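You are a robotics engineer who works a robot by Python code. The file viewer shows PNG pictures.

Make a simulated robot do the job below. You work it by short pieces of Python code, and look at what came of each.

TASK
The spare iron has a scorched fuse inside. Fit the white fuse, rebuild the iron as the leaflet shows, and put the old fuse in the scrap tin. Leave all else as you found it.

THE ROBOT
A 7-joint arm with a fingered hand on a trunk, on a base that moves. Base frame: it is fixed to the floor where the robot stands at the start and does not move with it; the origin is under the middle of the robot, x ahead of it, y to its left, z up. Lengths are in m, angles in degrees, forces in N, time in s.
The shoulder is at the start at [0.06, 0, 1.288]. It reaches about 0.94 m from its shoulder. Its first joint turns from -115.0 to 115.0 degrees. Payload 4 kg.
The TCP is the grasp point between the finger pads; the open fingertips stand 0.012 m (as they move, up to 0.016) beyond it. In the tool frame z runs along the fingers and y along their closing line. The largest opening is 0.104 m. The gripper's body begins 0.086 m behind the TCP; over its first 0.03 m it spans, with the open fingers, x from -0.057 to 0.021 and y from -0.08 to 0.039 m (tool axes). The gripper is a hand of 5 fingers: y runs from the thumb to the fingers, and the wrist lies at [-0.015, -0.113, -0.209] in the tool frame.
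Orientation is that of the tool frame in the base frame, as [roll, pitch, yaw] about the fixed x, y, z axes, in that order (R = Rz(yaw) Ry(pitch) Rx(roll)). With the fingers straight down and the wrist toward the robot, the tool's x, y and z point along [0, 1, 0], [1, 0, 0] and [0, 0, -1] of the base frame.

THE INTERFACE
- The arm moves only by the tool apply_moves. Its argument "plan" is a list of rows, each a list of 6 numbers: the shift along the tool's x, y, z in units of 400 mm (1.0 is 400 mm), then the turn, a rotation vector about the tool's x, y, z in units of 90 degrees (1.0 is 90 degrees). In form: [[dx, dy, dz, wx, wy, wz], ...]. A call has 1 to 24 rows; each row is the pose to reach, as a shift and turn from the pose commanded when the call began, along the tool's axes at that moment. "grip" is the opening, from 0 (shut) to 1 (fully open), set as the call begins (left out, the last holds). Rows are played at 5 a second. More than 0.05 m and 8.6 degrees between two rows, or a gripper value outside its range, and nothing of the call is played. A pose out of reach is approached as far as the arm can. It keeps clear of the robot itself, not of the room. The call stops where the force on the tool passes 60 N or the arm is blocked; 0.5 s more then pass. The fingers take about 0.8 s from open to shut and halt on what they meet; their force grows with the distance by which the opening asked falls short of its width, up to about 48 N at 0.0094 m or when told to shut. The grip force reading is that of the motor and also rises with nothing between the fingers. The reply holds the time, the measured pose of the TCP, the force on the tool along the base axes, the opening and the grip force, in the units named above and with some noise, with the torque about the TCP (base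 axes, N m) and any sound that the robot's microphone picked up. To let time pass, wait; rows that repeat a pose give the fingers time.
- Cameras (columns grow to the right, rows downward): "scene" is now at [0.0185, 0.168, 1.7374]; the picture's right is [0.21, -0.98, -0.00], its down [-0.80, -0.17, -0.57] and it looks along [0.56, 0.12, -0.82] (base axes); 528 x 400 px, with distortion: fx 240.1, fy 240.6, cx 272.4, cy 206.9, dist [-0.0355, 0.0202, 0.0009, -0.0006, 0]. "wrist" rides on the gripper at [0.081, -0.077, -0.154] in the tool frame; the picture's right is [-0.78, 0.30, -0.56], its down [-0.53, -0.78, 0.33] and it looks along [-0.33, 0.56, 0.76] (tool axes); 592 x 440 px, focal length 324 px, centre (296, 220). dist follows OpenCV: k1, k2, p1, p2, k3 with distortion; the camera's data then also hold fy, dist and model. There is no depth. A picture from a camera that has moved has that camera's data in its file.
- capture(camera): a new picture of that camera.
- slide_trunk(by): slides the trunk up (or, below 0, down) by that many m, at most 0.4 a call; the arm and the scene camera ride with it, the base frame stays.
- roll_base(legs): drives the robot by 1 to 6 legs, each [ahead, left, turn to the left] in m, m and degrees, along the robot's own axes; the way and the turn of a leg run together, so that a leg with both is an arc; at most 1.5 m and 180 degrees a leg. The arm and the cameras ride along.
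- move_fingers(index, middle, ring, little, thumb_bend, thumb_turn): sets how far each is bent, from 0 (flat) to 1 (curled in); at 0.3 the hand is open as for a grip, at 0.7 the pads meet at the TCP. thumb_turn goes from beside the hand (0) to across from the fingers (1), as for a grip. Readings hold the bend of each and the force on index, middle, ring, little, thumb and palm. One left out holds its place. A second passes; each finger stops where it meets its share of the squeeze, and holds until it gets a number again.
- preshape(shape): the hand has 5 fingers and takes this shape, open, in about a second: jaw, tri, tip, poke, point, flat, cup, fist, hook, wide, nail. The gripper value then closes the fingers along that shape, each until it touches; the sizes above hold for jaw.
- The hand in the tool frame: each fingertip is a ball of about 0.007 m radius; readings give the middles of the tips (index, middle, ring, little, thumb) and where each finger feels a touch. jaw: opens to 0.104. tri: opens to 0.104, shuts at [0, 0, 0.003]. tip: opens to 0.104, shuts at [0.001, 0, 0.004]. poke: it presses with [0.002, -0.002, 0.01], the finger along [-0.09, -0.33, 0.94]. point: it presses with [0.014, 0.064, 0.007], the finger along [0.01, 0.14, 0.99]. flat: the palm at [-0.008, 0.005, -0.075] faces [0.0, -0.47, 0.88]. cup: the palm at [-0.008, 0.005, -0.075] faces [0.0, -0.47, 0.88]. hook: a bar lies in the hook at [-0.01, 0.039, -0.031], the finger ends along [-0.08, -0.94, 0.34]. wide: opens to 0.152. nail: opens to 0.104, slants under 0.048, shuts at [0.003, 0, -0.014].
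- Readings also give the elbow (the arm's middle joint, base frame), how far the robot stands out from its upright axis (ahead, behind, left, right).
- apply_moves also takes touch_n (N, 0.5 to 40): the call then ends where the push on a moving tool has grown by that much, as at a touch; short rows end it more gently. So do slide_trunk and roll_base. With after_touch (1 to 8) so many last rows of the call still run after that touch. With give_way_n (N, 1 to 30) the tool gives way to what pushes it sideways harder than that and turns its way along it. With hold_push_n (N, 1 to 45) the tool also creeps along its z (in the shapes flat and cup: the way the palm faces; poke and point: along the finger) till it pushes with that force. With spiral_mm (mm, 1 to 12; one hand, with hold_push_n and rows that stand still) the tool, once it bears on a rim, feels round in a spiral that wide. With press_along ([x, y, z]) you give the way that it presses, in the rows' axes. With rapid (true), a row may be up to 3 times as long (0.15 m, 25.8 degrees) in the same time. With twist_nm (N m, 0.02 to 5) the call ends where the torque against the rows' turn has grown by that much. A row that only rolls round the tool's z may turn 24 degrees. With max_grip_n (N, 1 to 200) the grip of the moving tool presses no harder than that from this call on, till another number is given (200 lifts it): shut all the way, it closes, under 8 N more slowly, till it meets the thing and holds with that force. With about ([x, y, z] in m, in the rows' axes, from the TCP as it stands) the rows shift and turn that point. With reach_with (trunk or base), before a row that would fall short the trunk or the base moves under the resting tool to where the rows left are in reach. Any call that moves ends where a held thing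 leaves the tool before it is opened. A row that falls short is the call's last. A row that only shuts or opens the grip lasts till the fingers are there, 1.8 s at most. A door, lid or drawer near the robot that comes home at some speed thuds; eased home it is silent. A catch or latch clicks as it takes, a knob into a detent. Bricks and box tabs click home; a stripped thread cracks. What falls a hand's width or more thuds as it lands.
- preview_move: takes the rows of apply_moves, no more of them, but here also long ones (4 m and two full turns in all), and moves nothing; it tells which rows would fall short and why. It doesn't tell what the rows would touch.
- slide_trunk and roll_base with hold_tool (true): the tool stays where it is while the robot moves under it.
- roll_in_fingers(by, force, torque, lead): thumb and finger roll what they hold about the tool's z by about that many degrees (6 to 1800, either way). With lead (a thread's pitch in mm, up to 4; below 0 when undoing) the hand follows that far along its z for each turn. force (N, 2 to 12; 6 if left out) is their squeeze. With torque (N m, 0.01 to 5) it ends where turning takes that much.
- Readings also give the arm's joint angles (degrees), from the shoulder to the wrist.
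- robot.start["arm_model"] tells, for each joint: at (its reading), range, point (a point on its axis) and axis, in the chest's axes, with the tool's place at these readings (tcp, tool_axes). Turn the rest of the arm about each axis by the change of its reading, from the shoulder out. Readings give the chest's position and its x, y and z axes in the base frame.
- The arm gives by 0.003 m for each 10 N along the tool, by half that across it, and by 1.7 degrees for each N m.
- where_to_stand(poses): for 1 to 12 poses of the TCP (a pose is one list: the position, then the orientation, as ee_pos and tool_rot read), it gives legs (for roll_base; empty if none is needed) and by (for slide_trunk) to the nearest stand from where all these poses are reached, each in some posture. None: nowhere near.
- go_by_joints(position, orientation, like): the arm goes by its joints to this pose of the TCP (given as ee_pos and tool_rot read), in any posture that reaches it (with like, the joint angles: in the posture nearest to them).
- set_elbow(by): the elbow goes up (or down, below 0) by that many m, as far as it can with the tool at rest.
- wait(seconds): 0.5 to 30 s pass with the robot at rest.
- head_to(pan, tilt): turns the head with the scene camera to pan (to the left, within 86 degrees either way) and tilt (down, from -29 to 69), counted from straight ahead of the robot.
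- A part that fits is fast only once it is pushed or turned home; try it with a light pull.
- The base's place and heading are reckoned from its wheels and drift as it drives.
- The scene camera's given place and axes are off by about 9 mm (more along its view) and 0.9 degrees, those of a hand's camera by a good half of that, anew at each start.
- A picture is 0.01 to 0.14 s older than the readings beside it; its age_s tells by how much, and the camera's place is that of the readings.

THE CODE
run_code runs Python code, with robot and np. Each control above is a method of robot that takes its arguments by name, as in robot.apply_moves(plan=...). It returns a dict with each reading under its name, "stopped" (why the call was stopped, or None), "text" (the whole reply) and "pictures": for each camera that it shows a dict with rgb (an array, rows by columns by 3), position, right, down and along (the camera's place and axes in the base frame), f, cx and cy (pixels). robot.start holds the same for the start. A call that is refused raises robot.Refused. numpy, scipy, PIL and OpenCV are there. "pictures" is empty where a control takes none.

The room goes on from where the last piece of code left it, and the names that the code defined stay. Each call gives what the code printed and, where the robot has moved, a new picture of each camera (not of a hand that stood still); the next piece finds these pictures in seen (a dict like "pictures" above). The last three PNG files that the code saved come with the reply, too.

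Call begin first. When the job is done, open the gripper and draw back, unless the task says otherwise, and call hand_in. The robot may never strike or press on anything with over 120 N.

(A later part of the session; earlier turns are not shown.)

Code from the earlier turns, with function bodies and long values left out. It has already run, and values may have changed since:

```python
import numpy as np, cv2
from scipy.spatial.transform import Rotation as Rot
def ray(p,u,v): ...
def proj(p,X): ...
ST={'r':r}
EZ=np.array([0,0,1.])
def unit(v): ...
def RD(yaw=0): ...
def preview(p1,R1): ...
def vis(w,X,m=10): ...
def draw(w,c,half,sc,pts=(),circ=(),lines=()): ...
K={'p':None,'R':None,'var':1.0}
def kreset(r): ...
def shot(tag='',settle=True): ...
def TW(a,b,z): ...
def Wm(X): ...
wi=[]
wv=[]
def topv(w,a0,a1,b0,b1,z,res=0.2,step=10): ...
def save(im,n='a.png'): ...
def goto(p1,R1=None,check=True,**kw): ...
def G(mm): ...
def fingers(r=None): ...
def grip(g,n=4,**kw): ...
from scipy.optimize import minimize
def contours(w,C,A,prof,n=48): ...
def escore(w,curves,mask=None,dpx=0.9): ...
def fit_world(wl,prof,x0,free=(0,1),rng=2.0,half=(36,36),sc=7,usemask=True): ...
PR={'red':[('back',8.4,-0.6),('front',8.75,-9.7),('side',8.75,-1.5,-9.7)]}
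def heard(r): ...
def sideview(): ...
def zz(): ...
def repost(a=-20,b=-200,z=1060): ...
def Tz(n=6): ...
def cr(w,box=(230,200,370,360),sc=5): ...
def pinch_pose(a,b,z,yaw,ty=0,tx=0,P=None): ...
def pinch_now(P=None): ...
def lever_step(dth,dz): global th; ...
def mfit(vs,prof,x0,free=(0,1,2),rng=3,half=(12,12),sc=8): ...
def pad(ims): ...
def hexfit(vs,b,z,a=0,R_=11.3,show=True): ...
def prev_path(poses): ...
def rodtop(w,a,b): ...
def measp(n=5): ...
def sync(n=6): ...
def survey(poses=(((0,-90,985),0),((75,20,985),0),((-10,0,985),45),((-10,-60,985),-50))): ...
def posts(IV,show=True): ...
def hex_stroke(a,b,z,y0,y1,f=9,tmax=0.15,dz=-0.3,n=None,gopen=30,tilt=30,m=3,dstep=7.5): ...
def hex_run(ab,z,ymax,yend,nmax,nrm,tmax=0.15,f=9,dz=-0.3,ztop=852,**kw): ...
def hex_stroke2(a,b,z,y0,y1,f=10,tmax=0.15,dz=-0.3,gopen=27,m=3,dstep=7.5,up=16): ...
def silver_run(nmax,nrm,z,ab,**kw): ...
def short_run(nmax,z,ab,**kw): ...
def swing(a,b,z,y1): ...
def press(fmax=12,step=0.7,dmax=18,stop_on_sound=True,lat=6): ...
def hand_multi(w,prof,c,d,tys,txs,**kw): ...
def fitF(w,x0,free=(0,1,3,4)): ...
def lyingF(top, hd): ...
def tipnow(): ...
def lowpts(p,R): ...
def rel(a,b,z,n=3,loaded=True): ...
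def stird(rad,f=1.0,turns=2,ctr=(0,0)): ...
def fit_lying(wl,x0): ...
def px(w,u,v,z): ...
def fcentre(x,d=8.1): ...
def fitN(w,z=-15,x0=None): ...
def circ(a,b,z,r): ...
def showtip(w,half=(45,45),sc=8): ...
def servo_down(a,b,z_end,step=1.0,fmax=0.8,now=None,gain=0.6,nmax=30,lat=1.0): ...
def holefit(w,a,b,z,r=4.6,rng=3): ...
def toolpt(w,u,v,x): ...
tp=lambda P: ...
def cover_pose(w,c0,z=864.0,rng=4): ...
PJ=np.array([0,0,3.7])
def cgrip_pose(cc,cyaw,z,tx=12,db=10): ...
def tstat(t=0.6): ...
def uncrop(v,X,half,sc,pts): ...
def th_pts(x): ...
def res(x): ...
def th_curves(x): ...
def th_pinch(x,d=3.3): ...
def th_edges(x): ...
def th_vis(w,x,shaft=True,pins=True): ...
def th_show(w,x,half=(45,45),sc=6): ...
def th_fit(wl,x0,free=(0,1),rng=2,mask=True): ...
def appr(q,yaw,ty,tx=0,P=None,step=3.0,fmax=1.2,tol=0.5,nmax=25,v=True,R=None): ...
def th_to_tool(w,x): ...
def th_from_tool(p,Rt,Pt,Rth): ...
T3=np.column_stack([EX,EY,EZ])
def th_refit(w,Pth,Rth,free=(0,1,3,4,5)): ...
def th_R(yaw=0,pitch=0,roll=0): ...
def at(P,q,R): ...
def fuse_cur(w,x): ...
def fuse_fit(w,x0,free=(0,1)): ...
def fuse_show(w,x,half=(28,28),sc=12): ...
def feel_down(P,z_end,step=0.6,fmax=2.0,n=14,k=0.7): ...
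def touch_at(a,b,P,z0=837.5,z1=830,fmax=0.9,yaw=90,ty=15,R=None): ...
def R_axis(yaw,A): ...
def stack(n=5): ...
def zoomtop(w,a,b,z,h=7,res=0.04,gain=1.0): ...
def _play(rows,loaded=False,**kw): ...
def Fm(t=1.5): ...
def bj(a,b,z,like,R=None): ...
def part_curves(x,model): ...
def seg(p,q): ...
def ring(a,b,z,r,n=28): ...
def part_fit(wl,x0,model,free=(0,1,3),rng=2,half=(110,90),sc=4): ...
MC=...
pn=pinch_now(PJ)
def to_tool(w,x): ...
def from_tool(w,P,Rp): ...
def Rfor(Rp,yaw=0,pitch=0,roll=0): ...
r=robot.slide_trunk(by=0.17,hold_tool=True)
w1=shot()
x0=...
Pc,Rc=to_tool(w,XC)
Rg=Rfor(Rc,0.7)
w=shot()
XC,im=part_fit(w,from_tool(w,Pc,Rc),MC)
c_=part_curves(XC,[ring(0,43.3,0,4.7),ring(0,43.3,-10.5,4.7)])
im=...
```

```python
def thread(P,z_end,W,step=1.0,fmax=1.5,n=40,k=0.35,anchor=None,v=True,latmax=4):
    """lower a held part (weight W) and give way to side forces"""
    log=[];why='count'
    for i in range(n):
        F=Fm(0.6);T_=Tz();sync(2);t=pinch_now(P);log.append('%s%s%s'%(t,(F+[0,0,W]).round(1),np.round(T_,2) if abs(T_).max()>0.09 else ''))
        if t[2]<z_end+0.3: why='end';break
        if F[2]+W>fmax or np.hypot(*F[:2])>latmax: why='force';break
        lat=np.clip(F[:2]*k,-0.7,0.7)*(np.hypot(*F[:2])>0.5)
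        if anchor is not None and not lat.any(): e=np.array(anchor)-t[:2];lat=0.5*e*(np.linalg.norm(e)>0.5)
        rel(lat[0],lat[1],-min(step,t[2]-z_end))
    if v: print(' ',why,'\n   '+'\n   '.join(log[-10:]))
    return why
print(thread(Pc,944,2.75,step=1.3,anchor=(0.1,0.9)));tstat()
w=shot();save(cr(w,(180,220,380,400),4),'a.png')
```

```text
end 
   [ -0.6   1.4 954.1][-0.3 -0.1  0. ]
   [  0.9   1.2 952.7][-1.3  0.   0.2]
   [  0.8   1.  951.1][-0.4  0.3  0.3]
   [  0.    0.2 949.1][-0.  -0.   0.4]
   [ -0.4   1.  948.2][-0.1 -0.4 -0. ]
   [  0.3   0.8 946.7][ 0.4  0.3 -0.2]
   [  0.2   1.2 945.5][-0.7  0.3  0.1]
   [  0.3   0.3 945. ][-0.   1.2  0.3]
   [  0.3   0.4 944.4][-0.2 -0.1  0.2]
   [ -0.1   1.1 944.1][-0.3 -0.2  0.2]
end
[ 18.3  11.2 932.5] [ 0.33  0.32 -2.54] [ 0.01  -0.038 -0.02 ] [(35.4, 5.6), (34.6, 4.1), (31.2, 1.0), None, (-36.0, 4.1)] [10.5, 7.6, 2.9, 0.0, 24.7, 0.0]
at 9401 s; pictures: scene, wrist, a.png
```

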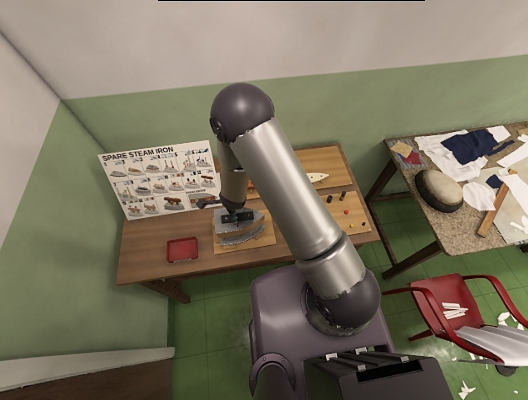

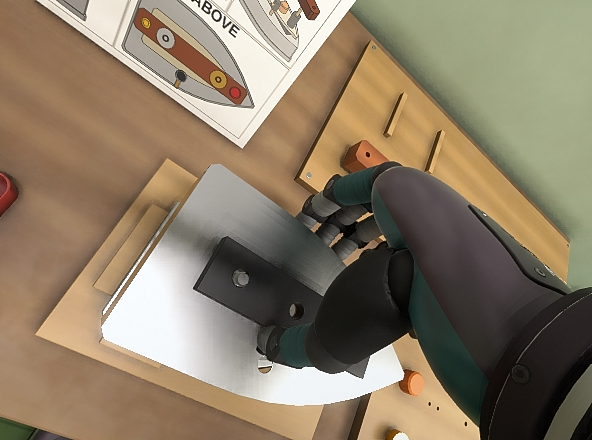

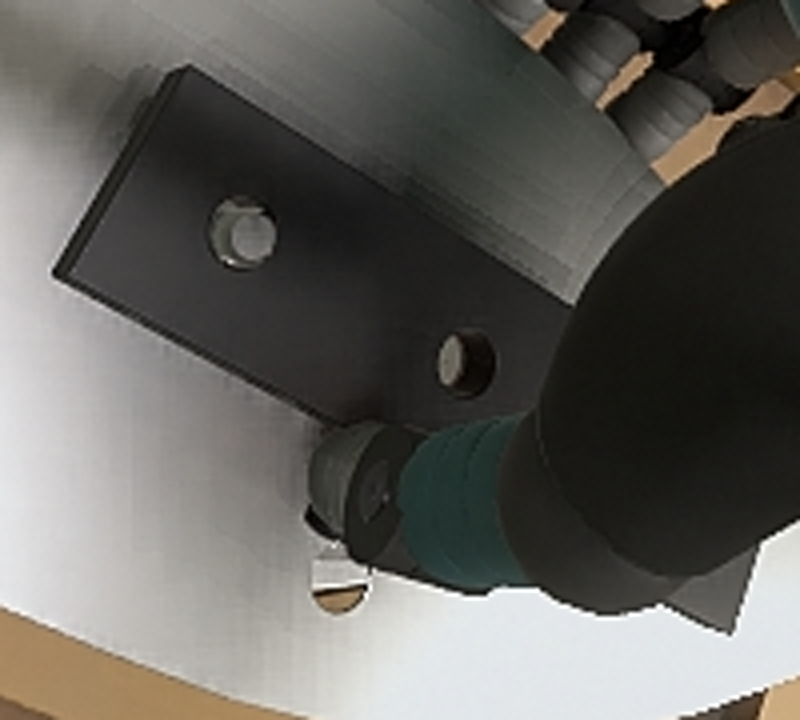

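```python
why=thread(Pc,902,2.75,step=4,anchor=(0.1,0.9))
if why=='end': why=thread(Pc,893,2.75,step=1.5,anchor=(0.1,0.9))
if why=='end': why=thread(Pc,862,2.75,step=2.0,anchor=(0.1,0.9),fmax=2.0)
tstat();w=shot();save(cr(w,(80,130,420,440),3),'a.png')
```

```text
end 
   [ -1.7   0.8 932.3][-0.2  0.2 -0. ]
   [ -0.3   1.6 927.1][-0.4  0.1  0.1]
   [ -0.2   0.8 923.9][-0.4  0.2  0.2]
   [ -0.1   1.6 920.5][-0.7  0.3  0.8]
   [ -0.5   0.3 915.1][0.4 1.1 0.4]
   [ -0.5   0.3 912.1][-0.6  0.   0.2]
   [  0.4   1.2 907.8][ 0.1 -0.1 -0. ]
   [  0.3   2.3 902.4][-1.5  0.2  0.6]
   [ -0.5   2.  903.3][-0.1  0.3  0.2]
   [  0.3   0.9 901.6][ 0.3 -0.   0.2]
  end 
   [  0.3   0.9 901.6][ 0.2 -0.4  0.3]
   [ -0.5   1.2 900.6][ 0.3 -0.2  0.1]
   [  0.3   0.6 898.9][-0.7  0.4  0.4]
   [ -0.3  -0.3 897. ][0.  1.4 0.3]
   [ -0.7   1.7 895.5][-0.3  0.8  0.2]
   [ -0.6   1.1 894.4][ 0.1 -0.2  0.3]
   [  0.6   0.7 893.1][-0.3  0.4  0.4]
  force 
   [ -0.3   1.1 889.1][ 0.4  0.3 -0.1]
   [  0.3   2.1 886.2][-0.9 -1.   0.3]
   [ -0.    0.1 884.4][-0.  -0.  -0.2]
   [ -0.3   1.8 882.7][ 0.  -0.3  0.1]
   [ -0.5   1.  881.4][-0.1 -0.6  0.3]
   [  0.2   1.4 878.7][-0.2 -0.2  0.2]
   [  0.3   0.9 876.1][-0.1  0.2  0.2]
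   [ -0.6   0.2 875.4][-0.2  0.4  0. ]
   [  0.    0.9 873.3][-1.2  0.3  0.9]
   [  0.5   1.4 873.1][-0.4 -0.6  4.8][-0.12 -0.22 -0.03]
[ 19.2  11.4 861.6] [-0.2  -0.45  2.3 ] [-0.092 -0.207 -0.01 ] [(35.1, 4.3), (34.5, 3.7), (30.7, 0.9), None, (-35.6, 1.6)] [10.8, 7.6, 3.6, 0.1, 24.7, 0.1]
at 9576 s; pictures: scene, wrist, a.png
```

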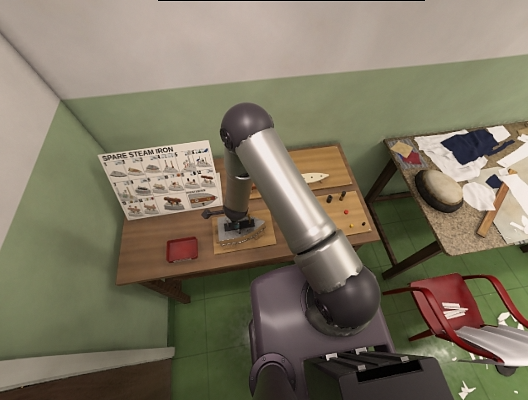

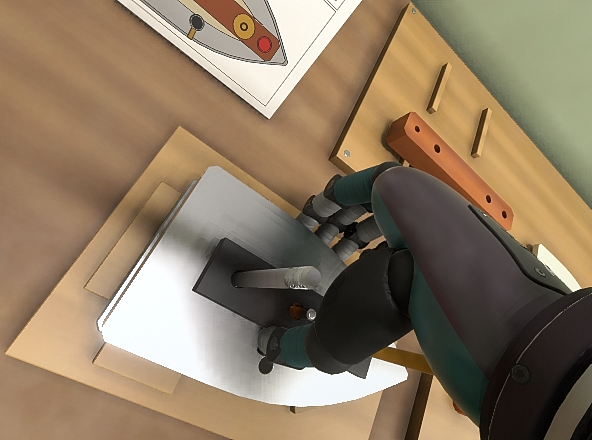

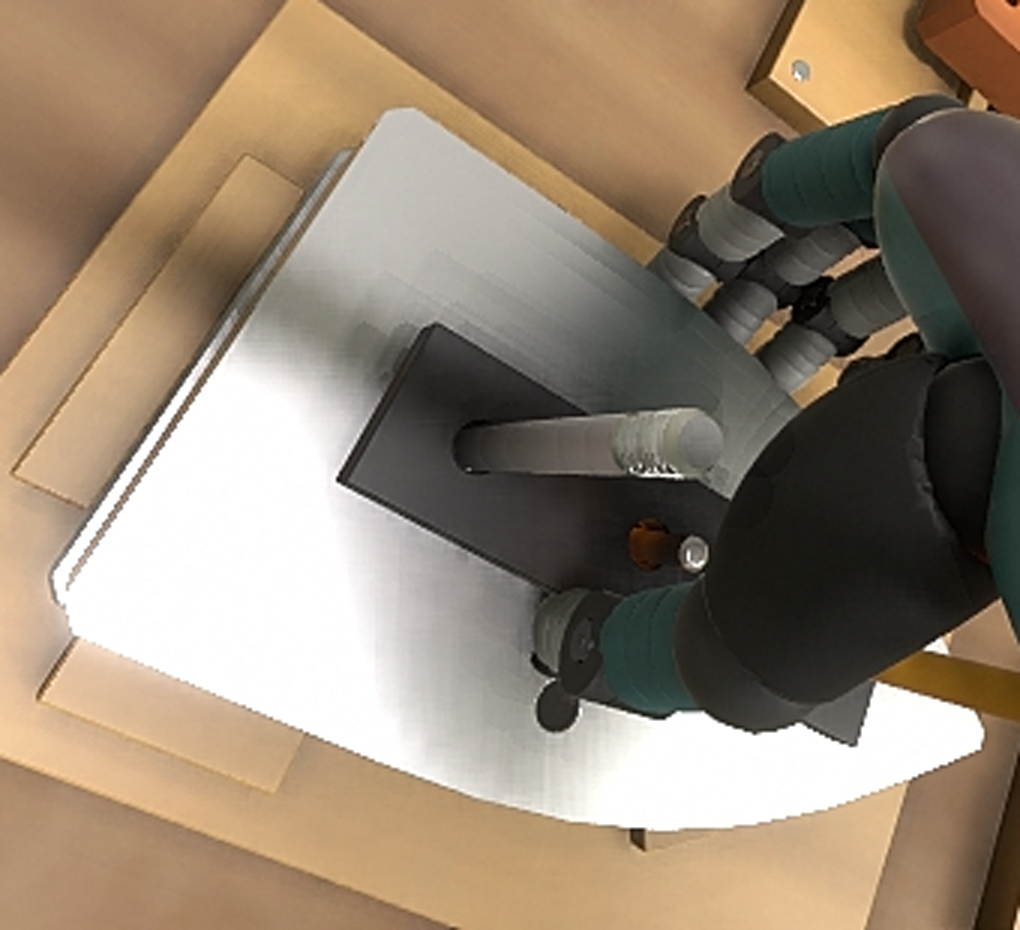

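```python
grip(G(80),n=6);fingers();print(Fm(0.6))
rel(0,0,5,loaded=False);print(Fm(0.5))
goto(K['p']+EZ*0.125,None,v=False,step=0.01,touch_n=3);print(ST['r']['stopped'],Wm(K['p']))
repost()
IV=survey((((0,-90,985),0),((-10,0,985),45),((-10,-60,985),-50)))
for z0 in(868,873):
    x_,im=part_fit(IV,[0.3,1,z0,0.7,0,0],[ring(0,43.3,0,4.8)[:0]]*0+[seg((15.5,59,0),(15.5,-58,0)),seg((-15.5,59,0),(-15.5,-58,0)),seg((-14,-59.5,0),(14,-59.5,0)),seg((-14,60.8,0),(14,60.8,0))],free=(0,1,2,3));print(x_.round(1))
save(im,'a.png');save(np.hstack([wv[0]['rgb'],wv[1]['rgb']]),'b.png');print([Wm(np.array(v['position'])) for v in wv[:2]])
```

```text
tips [[5.9, 47.5, 3.6], [-12.7, 47.6, 4.4], [0.0, -48.2, 3.4]] w 0.08 g 0.1 [0.0, 0.0, 0.0, 0.1, 0.1, 0.1] []
[ 0.2  -0.01  0.16]
[ 0.13 -0.03  0.14]
None [ 20.   11.1 994.3]
None [50.6, 45.4, 51.8, 138.3, 37.8, -36.0, -61.1] [0.4145, -0.0659, 1.5561] [ -20.3 -200.6 1059.4]
[  0.6   2.  867.8   0.5   0.    0. ]
[ -0.8   1.1 871.3   0.2   0.    0. ]
[array([  -9.2,   -0.5, 1199.7]), array([-259.5,  -22.9, 1049.9])]
at 9604 s; pictures: scene, wrist, a.png, b.png
```

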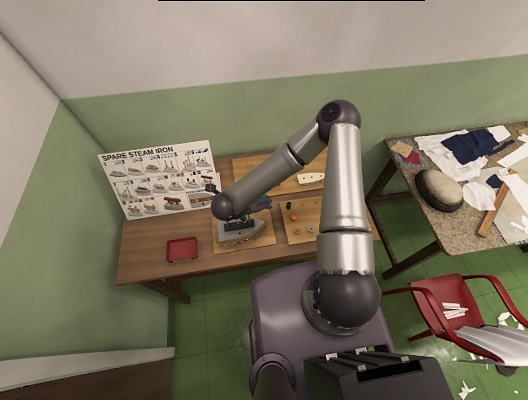

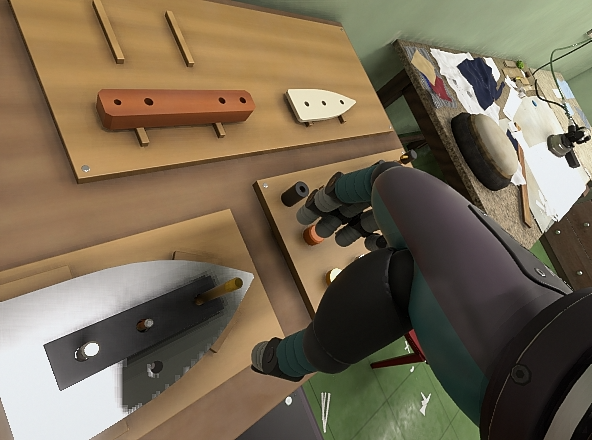

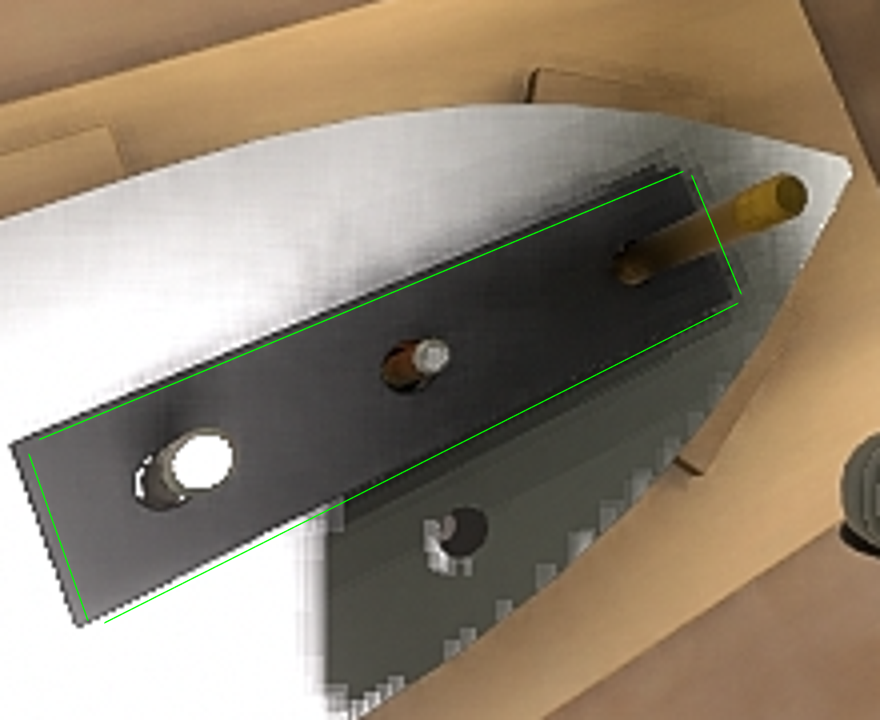

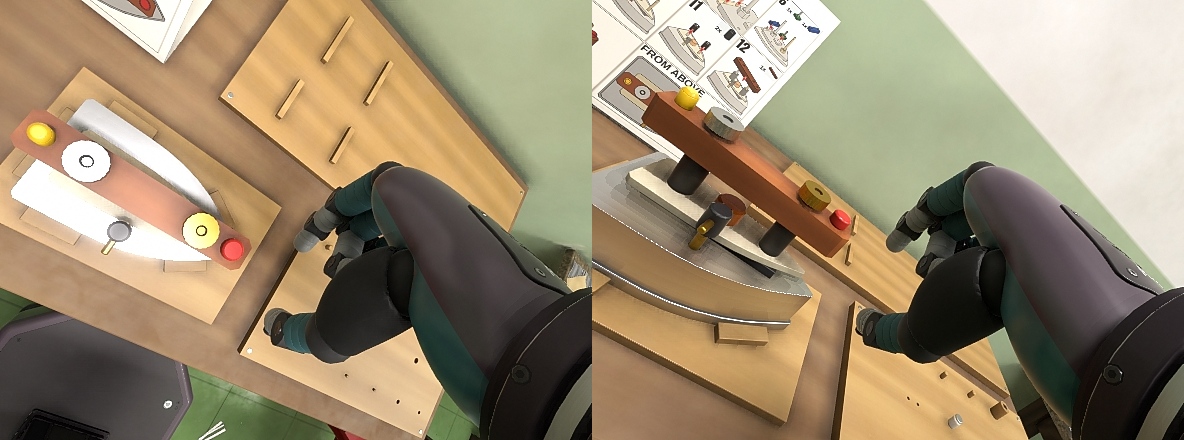

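```python
goto(TW(0,-150,1040),RD(0),v=False)
r=robot.roll_base(legs=[[-0.06,0.04,0]],hold_tool=True);kreset(r);ST['r']=r;print(r['stopped'],r['robot x, y, heading'],r['chest position'])
repost()
print(wv[1].keys(),Wm(wi[1][0]))
w=sideview();WS=w
print(Wm(np.array(w['position'])))
save(np.hstack([cr(wv[1],(0,90,260,380),3),cr(w,(0,90,260,380),3)]),'a.png')
```

```text
None [0.2026, 0.2309, -14.5] [0.2049, 0.2302, 1.3099]
None [50.7, 46.0, 47.0, 126.9, 41.8, -25.4, -69.9] [0.3666, -0.0158, 1.5526] [ -20.1 -200.2 1060.6]
dict_keys(['rgb', 'tp', 'tR', 'pt0', 'Rt', 'tag', 'r', 'position', 'right', 'down', 'along', 'f', 'cx', 'cy']) [ -91.7 -101.1  970.3]
[-258.2  -22.5 1049.8]
at 9617 s; pictures: scene, wrist, a.png
```

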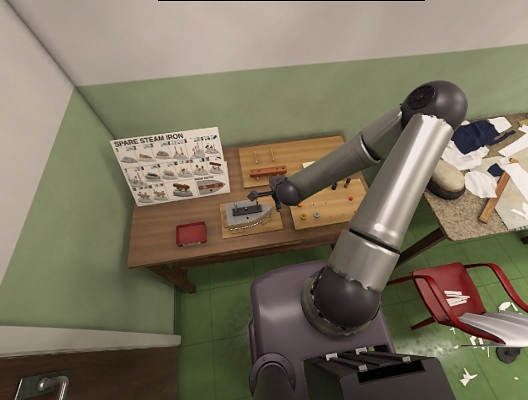

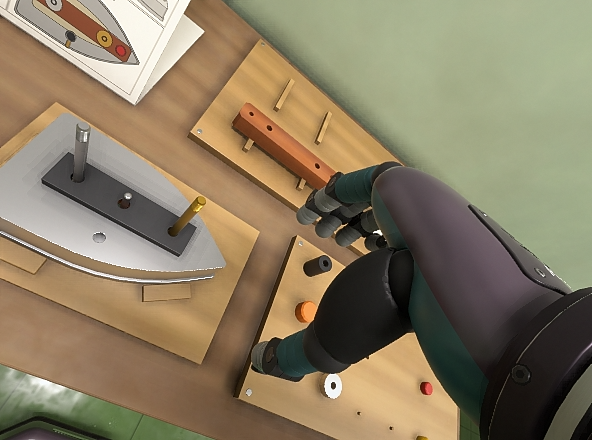

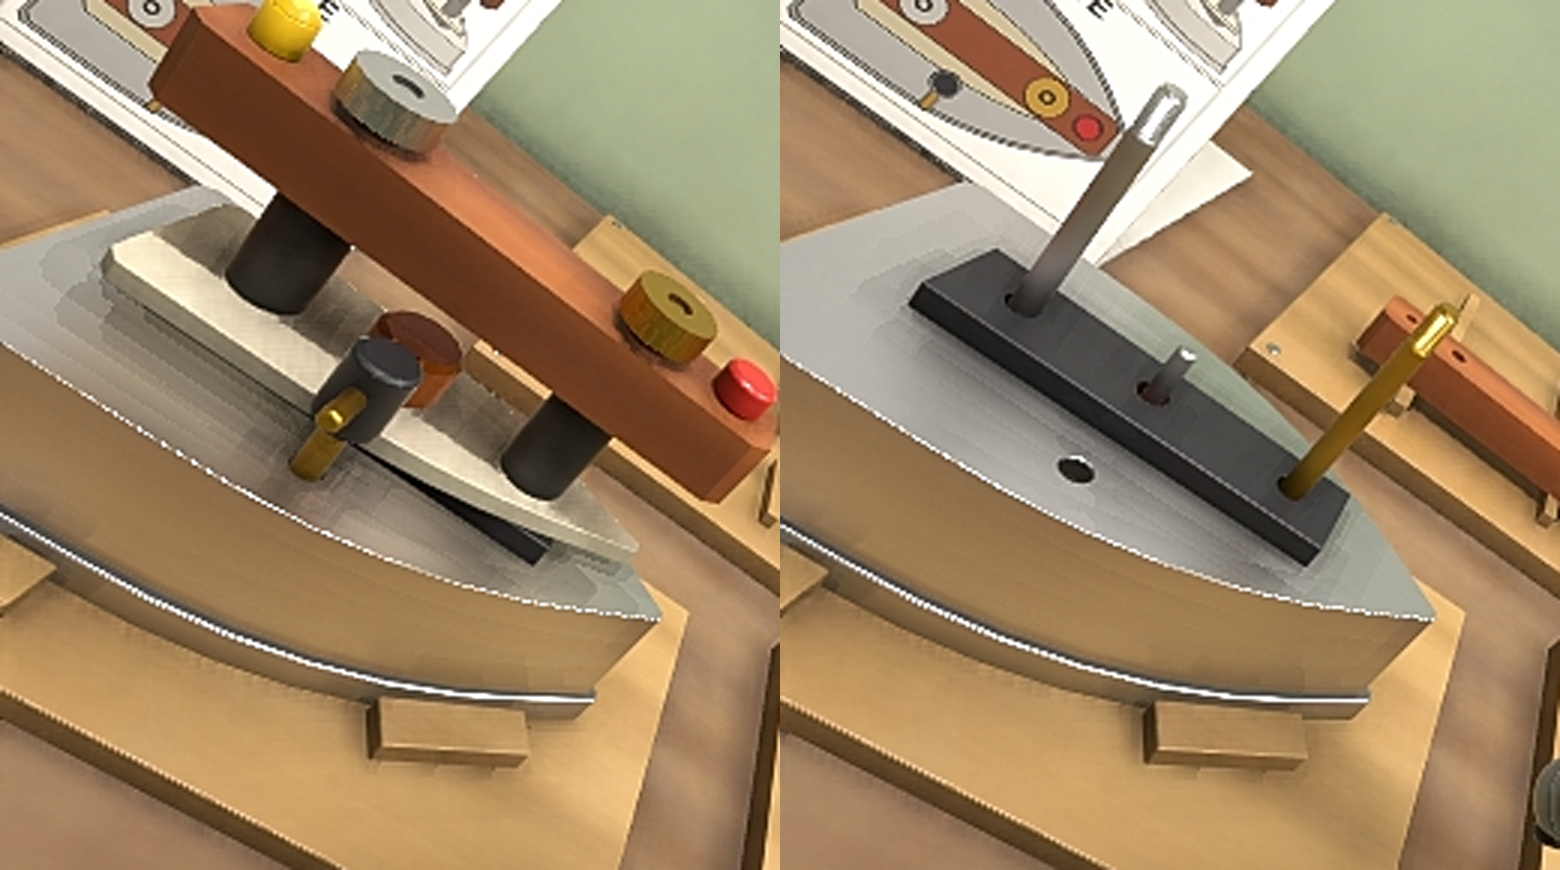

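```python
goto(TW(120,-330,1000),RD(0),v=False)
r=robot.slide_trunk(by=-0.06,hold_tool=True);kreset(r);ST['r']=r
grip(G(70),n=3)
goto(TW(205,-420,900),RD(0),v=False);sync(4);w=shot();print(ST['r']['joint angles'],preview(TW(210,-358,829),RD(0))[:50])
MP=[ring(0,43.3,0,4.6),ring(0,3.7,0,4.6),ring(0,-43.3,0,4.6)]
XP,im=part_fit(w,[210,-368.5,829.8,0.5,0,0],MP,rng=3);print(XP.round(2));save(im,'a.png')
```

```text
[28.3, 73.1, 3.6, 58.8, 43.6, 20.1, -67.1] every row is in reach
fingertips at the last pose,
[ 210.76 -367.9   829.8     0.73    0.      0.  ]
at 9626 s; pictures: scene, wrist, a.png
```

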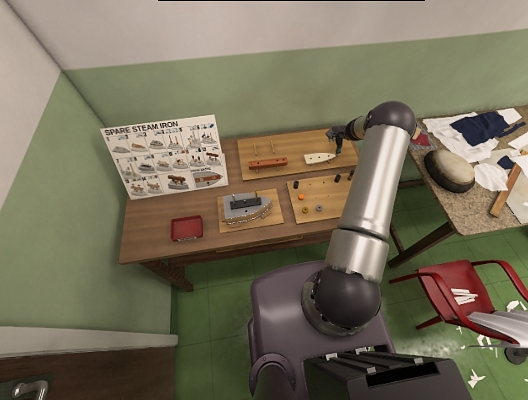

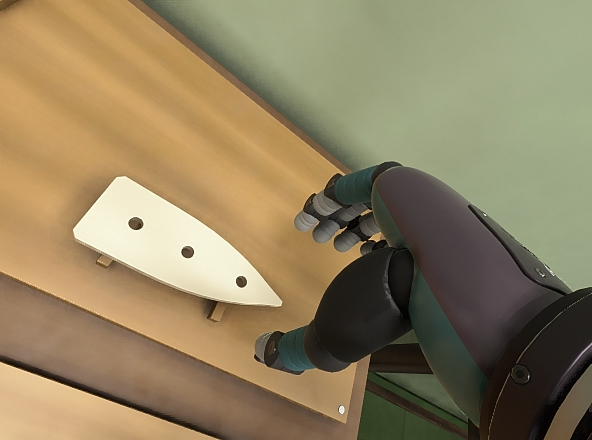

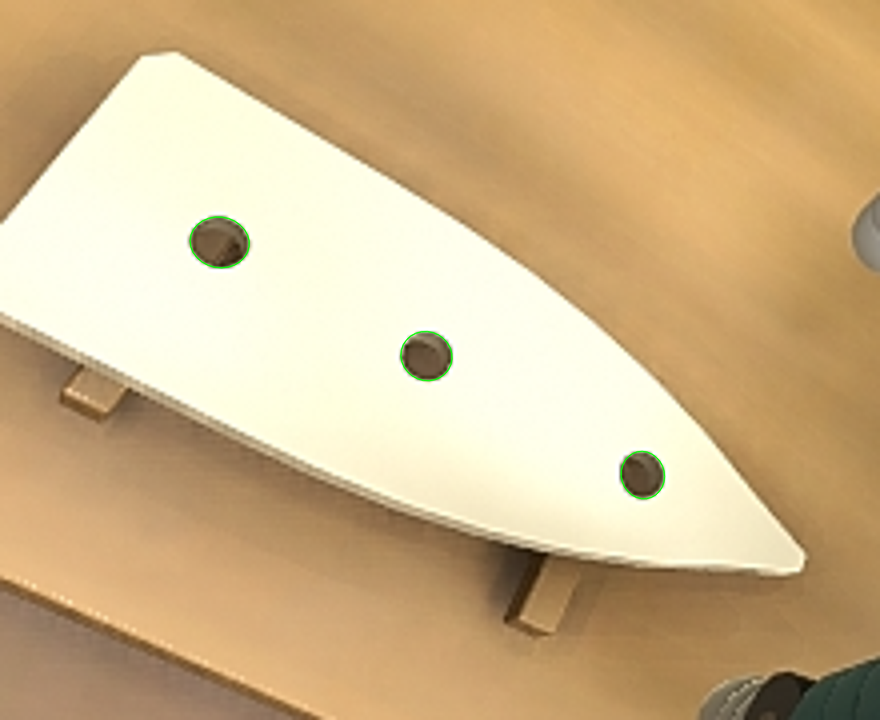

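```python
Z0=np.zeros(3)
goto(TW(210.6,-358,850),RD(0.7),v=False,step=0.015);sync(3)
why=appr((210.6,-358,829.0),0.7,0,P=Z0,step=5)
assert why=='there'
grip(G(45),n=7,max_grip_n=10);tstat()
rel(0,0,3);tstat();rel(0,0,12,loaded=False);tstat(1.0);sync(3)
w=shot();t=Wm(K['p'])
MPH=[ring(0,43.3,0,4.6),ring(0,3.7,0,4.6),seg((26.5,66,0),(26.5,25,0)),seg((-26.5,66,0),(-26.5,25,0)),seg((-21,71,0),(21,71,0))]
XP,im=part_fit(w,[t[0]+0.2,t[1]-9.9,t[2]+0.8,0.7,0,0],MPH,half=(100,80));print(t,XP.round(2));save(im,'a.png')
```

```text
appr there [ 210.4 -359.1  841.6][-0.  -0.1  0.1] [ 211.  -358.3  836.6][ 0.2 -0.1  0. ] [ 211.5 -357.4  830.9][-0.1 -0.  -0.2] [ 210.1 -358.8  829. ][-0.1  0.2  0.1] [ 210.4 -358.5  829.8][-0.1  0.3 -0.2] [ 210.7 -358.3  829.4][-0.1 -0.1  0.4]
[ 210.7 -358.3  825.6] [-0.15 -0.46  0.12] [-0.007  0.003  0.003] [(24.7, 3.7), (23.8, 4.1), (22.2, -0.2), None, (-29.7, 2.7)] [4.1, 2.1, 0.8, 0.0, 6.9, 0.0] 
[ 211. -358.  828.] [-0.12  0.07 -0.85] [-0.005 -0.01   0.003] [(24.4, 4.7), (24.6, 3.6), (21.9, 0.2), None, (-27.4, 3.5)] [4.8, 2.9, 0.9, 0.0, 8.5, 0.0] 
[ 210.7 -358.5  839.5] [-0.07 -0.01 -0.47] [-0.002  0.007  0.002] [(25.2, 4.1), (24.4, 4.8), (21.5, -0.3), None, (-28.9, 2.8)] [5.1, 3.0, 1.0, 0.0, 8.9, 0.0] 
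[ 210.8 -358.4  843.2] [ 208.38 -368.81  844.      0.41    0.      0.  ]
at 9669 s; pictures: scene, wrist, a.png
```

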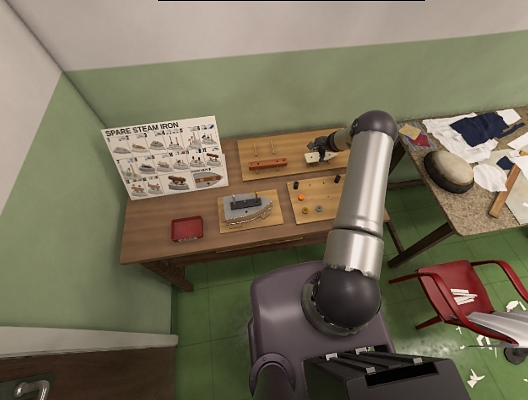

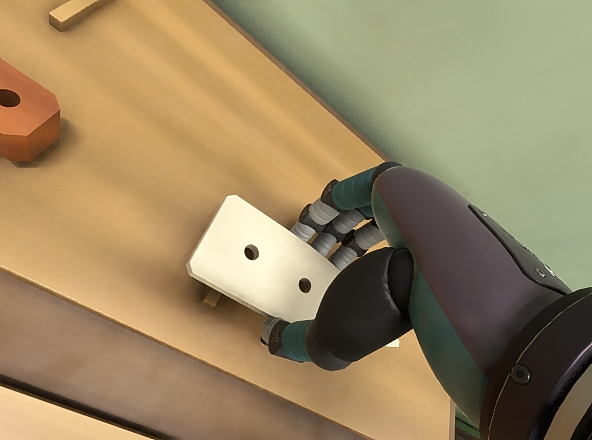

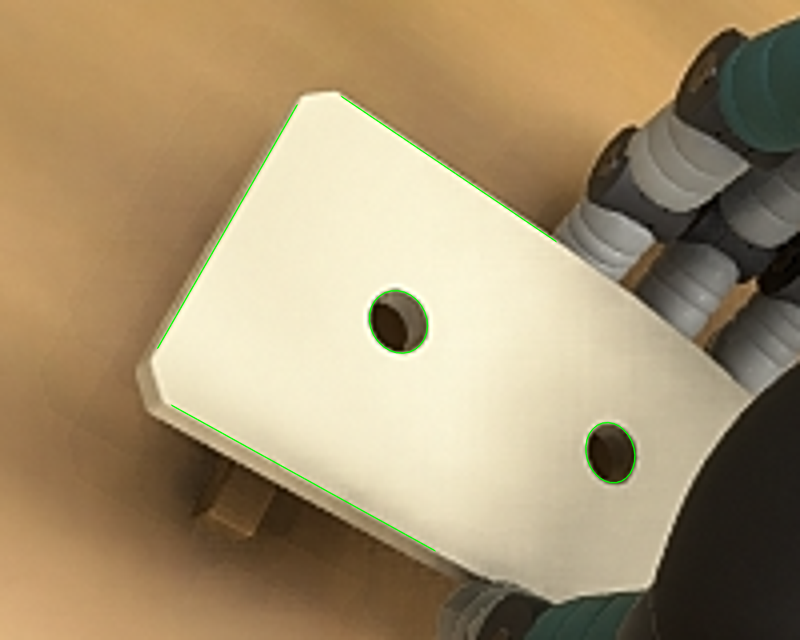

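```python
Pp,Rp=to_tool(w,XP);Rg=Rfor(Rp,0.7)
goto(*at(Pp,(205,-365,900),Rg),v=False,step=0.015)
goto(*at(Pp,(60,-200,985),Rg),v=False,step=0.025)
r=robot.slide_trunk(by=0.07,hold_tool=True);kreset(r);ST['r']=r;print(r['joint angles'])
def rods_from(w,x0s=((0,44,947.7),(1,-43,947.3))):
    out=[];ims=[]
    for x0 in x0s:
        if vis(w,TW(*x0),12): y,im=fit_world(w,PR['rod'],x0,usemask=False,rng=3,half=(16,16),sc=8);out.append(y);ims.append(im)
        else: out.append(None)
    return out,ims
goto(*at(Pp,(-50,-70,975),Rg),v=False,step=0.02);sync(5);w1=shot();ro,ims=rods_from(w1);print(ro)
goto(*at(Pp,(42,-20,975),Rg),v=False,step=0.02);sync(5);w2=shot();ro2,ims2=rods_from(w2);print(ro2);tstat()
save(np.hstack(ims+ims2),'a.png');save(np.hstack([w1['rgb'],w2['rgb']]),'b.png')
```

```text
[35.8, 60.5, 36.0, 108.8, 36.9, -24.5, -66.8]
[array([ -1.52,  44.99, 947.7 ]), array([ -0.82, -41.7 , 947.3 ])]
[array([ -1.22,  44.35, 947.7 ]), None]
[ 43.6 -10.3 971.5] [-0.43 -0.07 -0.85] [ 0.008  0.005 -0.007] [(24.5, 4.4), (24.1, 3.6), (22.3, 0.9), None, (-29.3, 3.2)] [4.5, 2.5, 0.7, 0.0, 7.6, 0.0]
at 9690 s; pictures: scene, wrist, a.png, b.png
```

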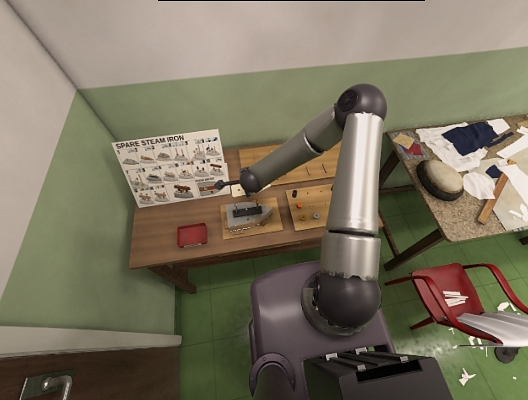

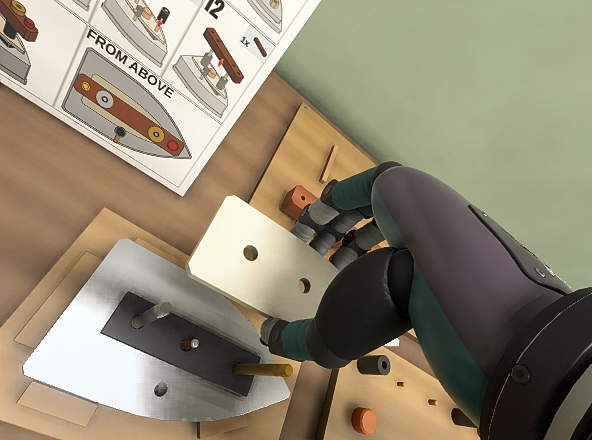

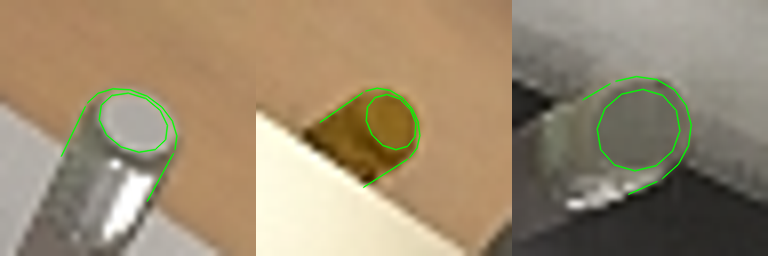

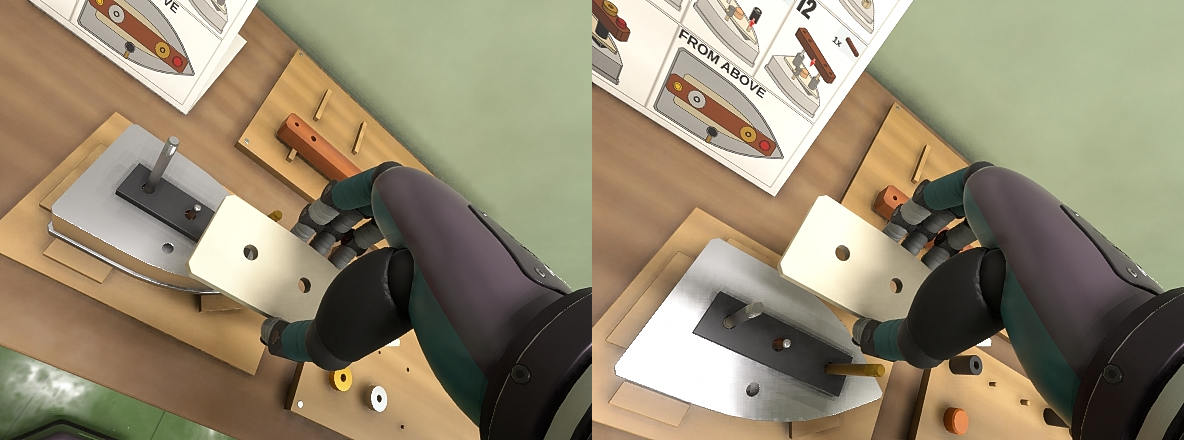

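```python
XP,im=part_fit(w2,from_tool(w2,Pp,Rp),MPH,half=(100,80));print(from_tool(w2,Pp,Rp).round(2),XP.round(2));Pp,Rp=to_tool(w2,XP);Rg=Rfor(Rp,0.5)
goto(*at(Pp,(-1,1.3,968),Rg),v=False,step=0.01,touch_n=2);sync(3)
why=appr((-1,1.3,958),0,0,P=Pp,R=Rg,step=4,tol=0.5)
why=thread(Pp,944,0.65,step=1.3,anchor=(-1,1.3),fmax=1.2);tstat()
w=shot();save(cr(w,(180,190,380,380),4),'a.png')
```

```text
[ 41.3  -20.7  975.9    0.93  -0.42   0.14] [ 40.85 -20.32 975.9    1.21  -0.42   0.14]
  appr there [ -1.    0.5 958.8][ 0.   0.1 -0.3] [ -0.2   1.1 957.4][ 0.3 -0.2 -0.5] [ -1.6   1.  958.6][-0.1  0.2 -0.9] [ -2.4   0.3 957.3][ 0.1  0.5 -0.8] [  0.9   2.4 958. ][ 0.   0.1 -0.6] [ -1.3   1.1 957.9][ 0.3  0.2 -0.5]
  end 
   [ -1.3   1.2 952.4][ 0.2  0.6 -0. ]
   [ -1.1   1.8 951.4][-0.2  0.1  0.1]
   [ -1.5   1.3 949.1][-0.1  0.   0.1]
   [ -0.4   1.1 948.7][-0.5  0.3 -0.1]
   [ -0.9   1.4 946.4][ 0.2 -0.  -0.5]
   [ -1.2   1.  945.7][-0.5  0.2 -0.1]
   [ -0.7   0.7 944.3][-0.1 -0.3  0.5]
   [ -0.7   0.7 944.3][-0.2 -0.   0.4]
   [ -0.7   0.7 944.3][-0.4  0.2 -0.1]
   [ -1.2   1.9 943.3][ 0.1 -0.4 -0.2]
[  1.7  11.9 938.9] [ 0.06 -0.07 -0.86] [-0.008  0.    -0.002] [(25.6, 4.0), (24.7, 3.7), (22.1, 0.5), None, (-29.0, 2.4)] [5.2, 2.7, 0.8, 0.0, 8.6, 0.0]
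at 9803 s; pictures: scene, wrist, a.png
```

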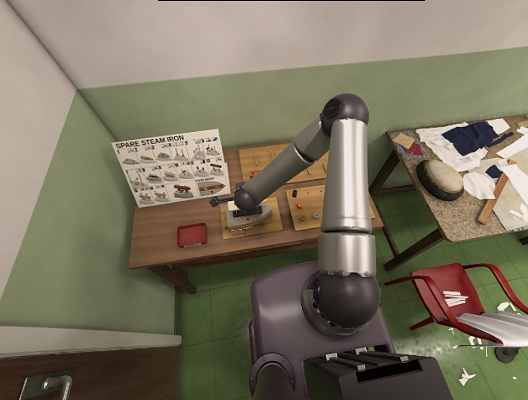

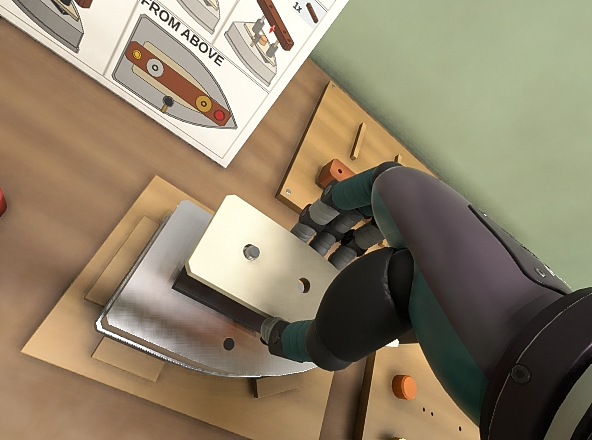

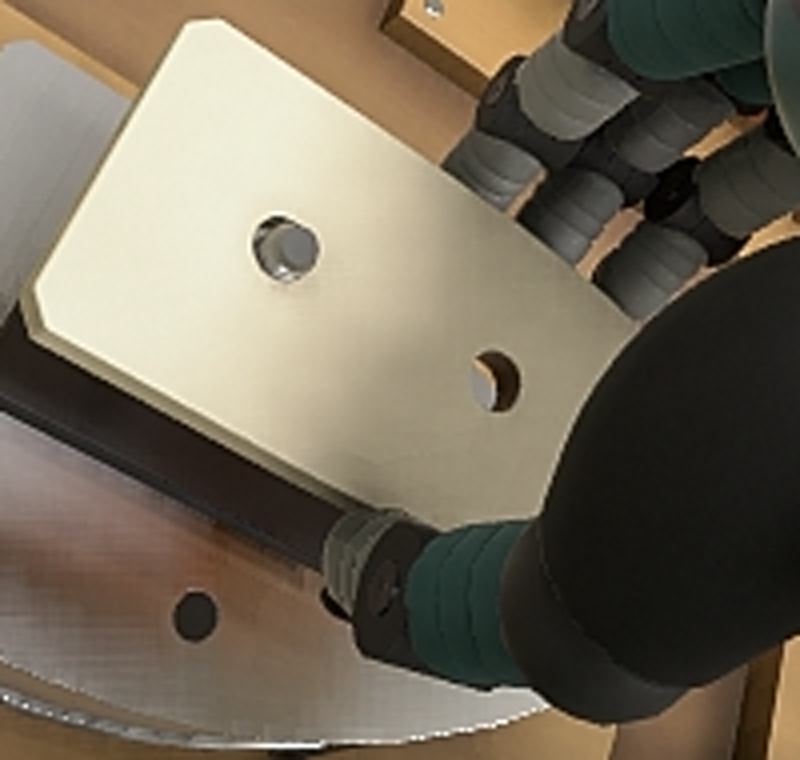

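```python
why=thread(Pp,899,0.65,step=5,anchor=(-1,1.3),fmax=1.3,v=False);print(why,pinch_now(Pp))
if why=='end': why=thread(Pp,873,0.65,step=1.8,anchor=(-1,1.3),fmax=1.5)
tstat();zc=pinch_now(Pp)[2]
if zc<882:
    grip(G(68),n=5);print(Fm(0.5));rel(0,0,5,loaded=False)
    goto(K['p']+EZ*0.105,None,v=False,step=0.012,touch_n=3);print(ST['r']['stopped'],Wm(K['p']))
```

```text
end [ -1.1   1.1 898.4]
  force 
   [ -0.7   1.8 892.3][-0.3  0.  -0.1]
   [ -1.9   0.5 889.8][0.1 0.6 0.2]
   [ -1.2  -0.4 887.7][-0.6  0.6  0.3]
   [ -0.5   0.9 886.3][-0.3  0.3  0.1]
   [ -0.9   0.9 884.3][-0.  -0.2  0.4]
   [ -1.2   1.9 882.6][-0.1  0.  -0.2]
   [ -1.5   1.4 881.1][0.1 0.4 0.1]
   [ -1.3   0.5 878.3][0.1 0.3 0.3]
   [ -1.    1.7 876.5][-0.  -0.3  0.5]
   [ -0.6   2.2 876.3][-0.4 -0.2  3.8]
[  2.3  12.2 871.8] [-0.22 -0.18  2.67] [ 0.005 -0.002  0.002] [(22.6, 3.9), (23.1, 2.7), (20.7, 0.1), None, (-29.1, 2.5)] [4.7, 2.2, 0.5, 0.1, 7.7, 0.0] 
[ 0.14  0.02 -0.27]
None [  2.2  11.7 984.6]
at 9945 s; pictures: scene, wrist
```

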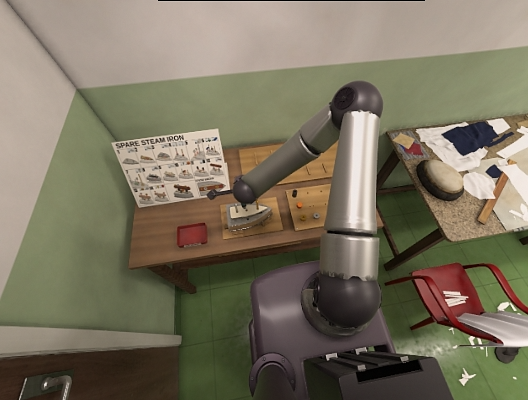

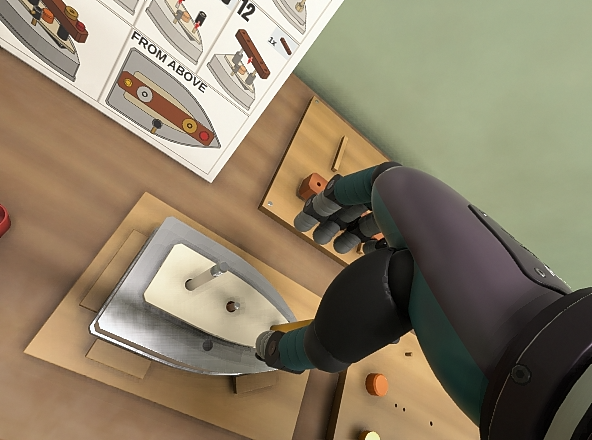

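```python
print(PR['valve2'],PR['vtip'])
IV=survey((((0,-90,985),0),((-10,0,985),45),((-30,30,985),90)))
y,im=mfit(IV,[('full',4.6,0)],(-35,4,862));print('cover hole',y);save(im,'a.png')
y2,im=mfit(IV,[('full',1.9,0),('side',2.8,-3,-9)],(-1,4.5,887.7));print('shaft',y2)
r=robot.preshape(shape='tri');ST['r']=r;grip(G(34),n=3)
goto(TW(30,-300,1000),RD(30),v=False)
VV=survey((((95,-505,915),0),((110,-470,915),60)))
y,im=fit_world(VV,PR['valve2'],(76.5,-472.3,871.8),free=(0,1,2),rng=3,half=(50,50),sc=6);print(y);save(im,'b.png')
```

```text
[('full', 7.6, 0), ('full', 8.7, -1.2), ('side', 8.75, -2, -21), ('front', 8.75, -22)] [('front', 2.4, 0), ('side', 2.4, 0.5, 4), ('front', 3.8, 8), ('side', 3.8, 9, 30)]
cover hole [-34.5    4.77 861.92]
shaft [ -1.99   4.   885.61]
[  78.22 -470.98  870.56]
at 9972 s; pictures: scene, wrist, a.png, b.png
```

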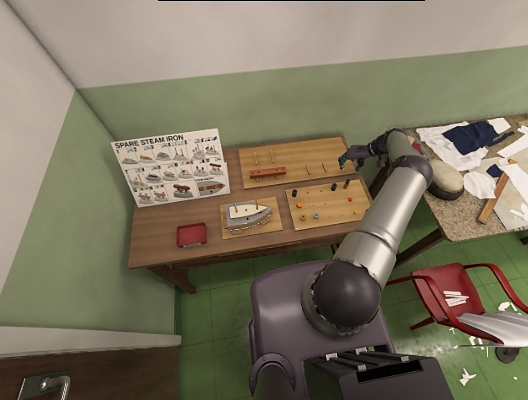

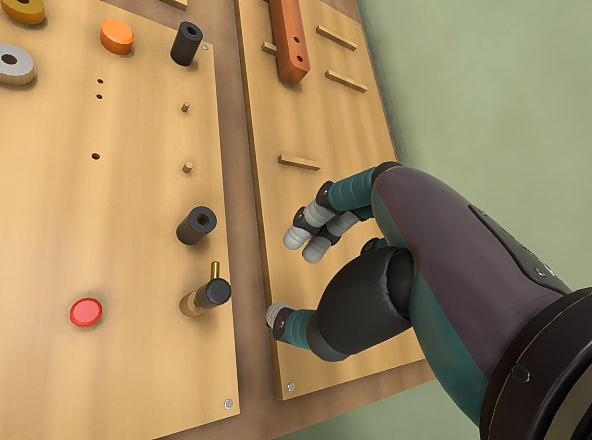

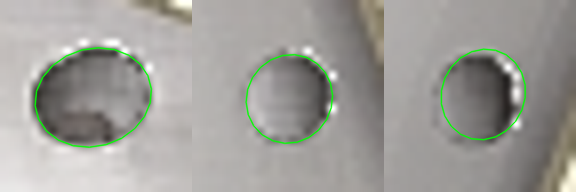

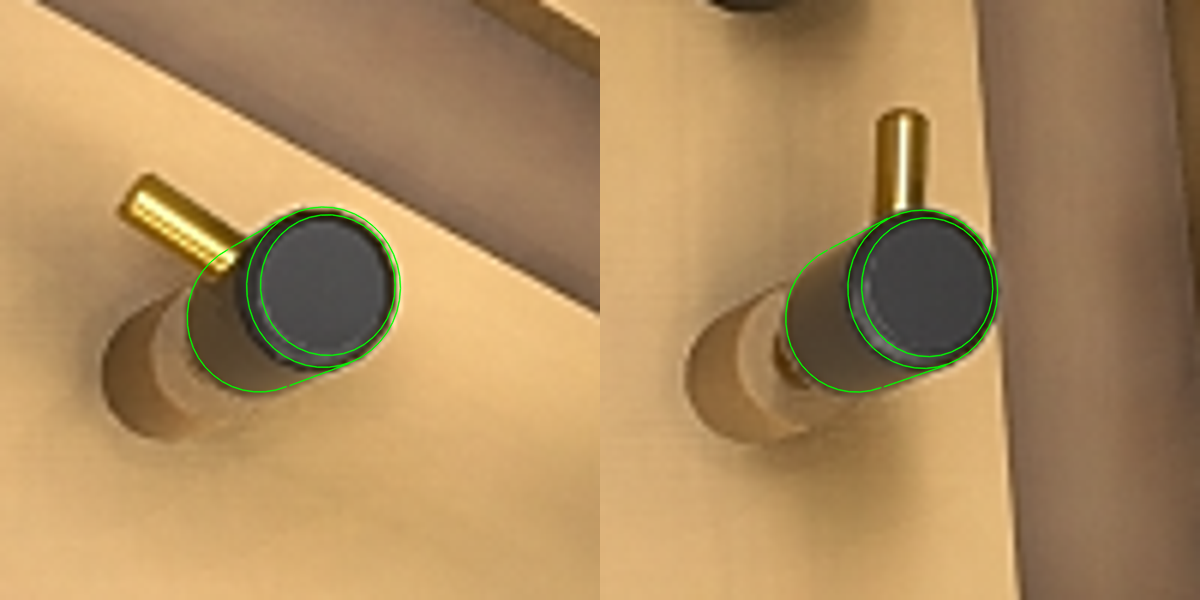

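```python
def tri3(ws,uvs):
    A_=np.zeros((3,3));b_=np.zeros(3)
    for w_,uv in zip(ws,uvs):
        o,d=ray(w_,*uv);d=unit(d);M=np.eye(3)-np.outer(d,d);A_+=M;b_+=M@o
    return Wm(np.linalg.solve(A_,b_))
uv=[]
for v,p_ in zip(VV,((134,193),(302,112))):
    c_=contours(v,TW(*y),EZ,PR['valve2']);cen=np.round(proj(v,np.vstack(c_).mean(0)));uv.append((np.array(p_)+.5)/6+cen-50)
nt=tri3(VV,uv);print(nt,np.degrees(np.arctan2(nt[1]-y[1],nt[0]-y[0])))
for v,u_ in zip(VV,uv):
    q=px(v,*u_,860);yy=fit_world(v,PR['valve2'],(77.7,-471.5,871.3))[0];print(q,yy,np.degrees(np.arctan2(q[1]-yy[1],q[0]-yy[0])))
save(topv(wv[0],-75,-15,-30,30,890,res=0.12,step=10),'a.png')
```

```text
[  79.8 -449.2  861.6] 85.85082512200263
[  80.2 -449.4  860. ] [  77.76 -470.71  871.3 ] 83.46806589887031
[  80.6 -448.9  860. ] [  78.26 -471.21  871.3 ] 84.01238453716492
at 9972 s; pictures: a.png
```

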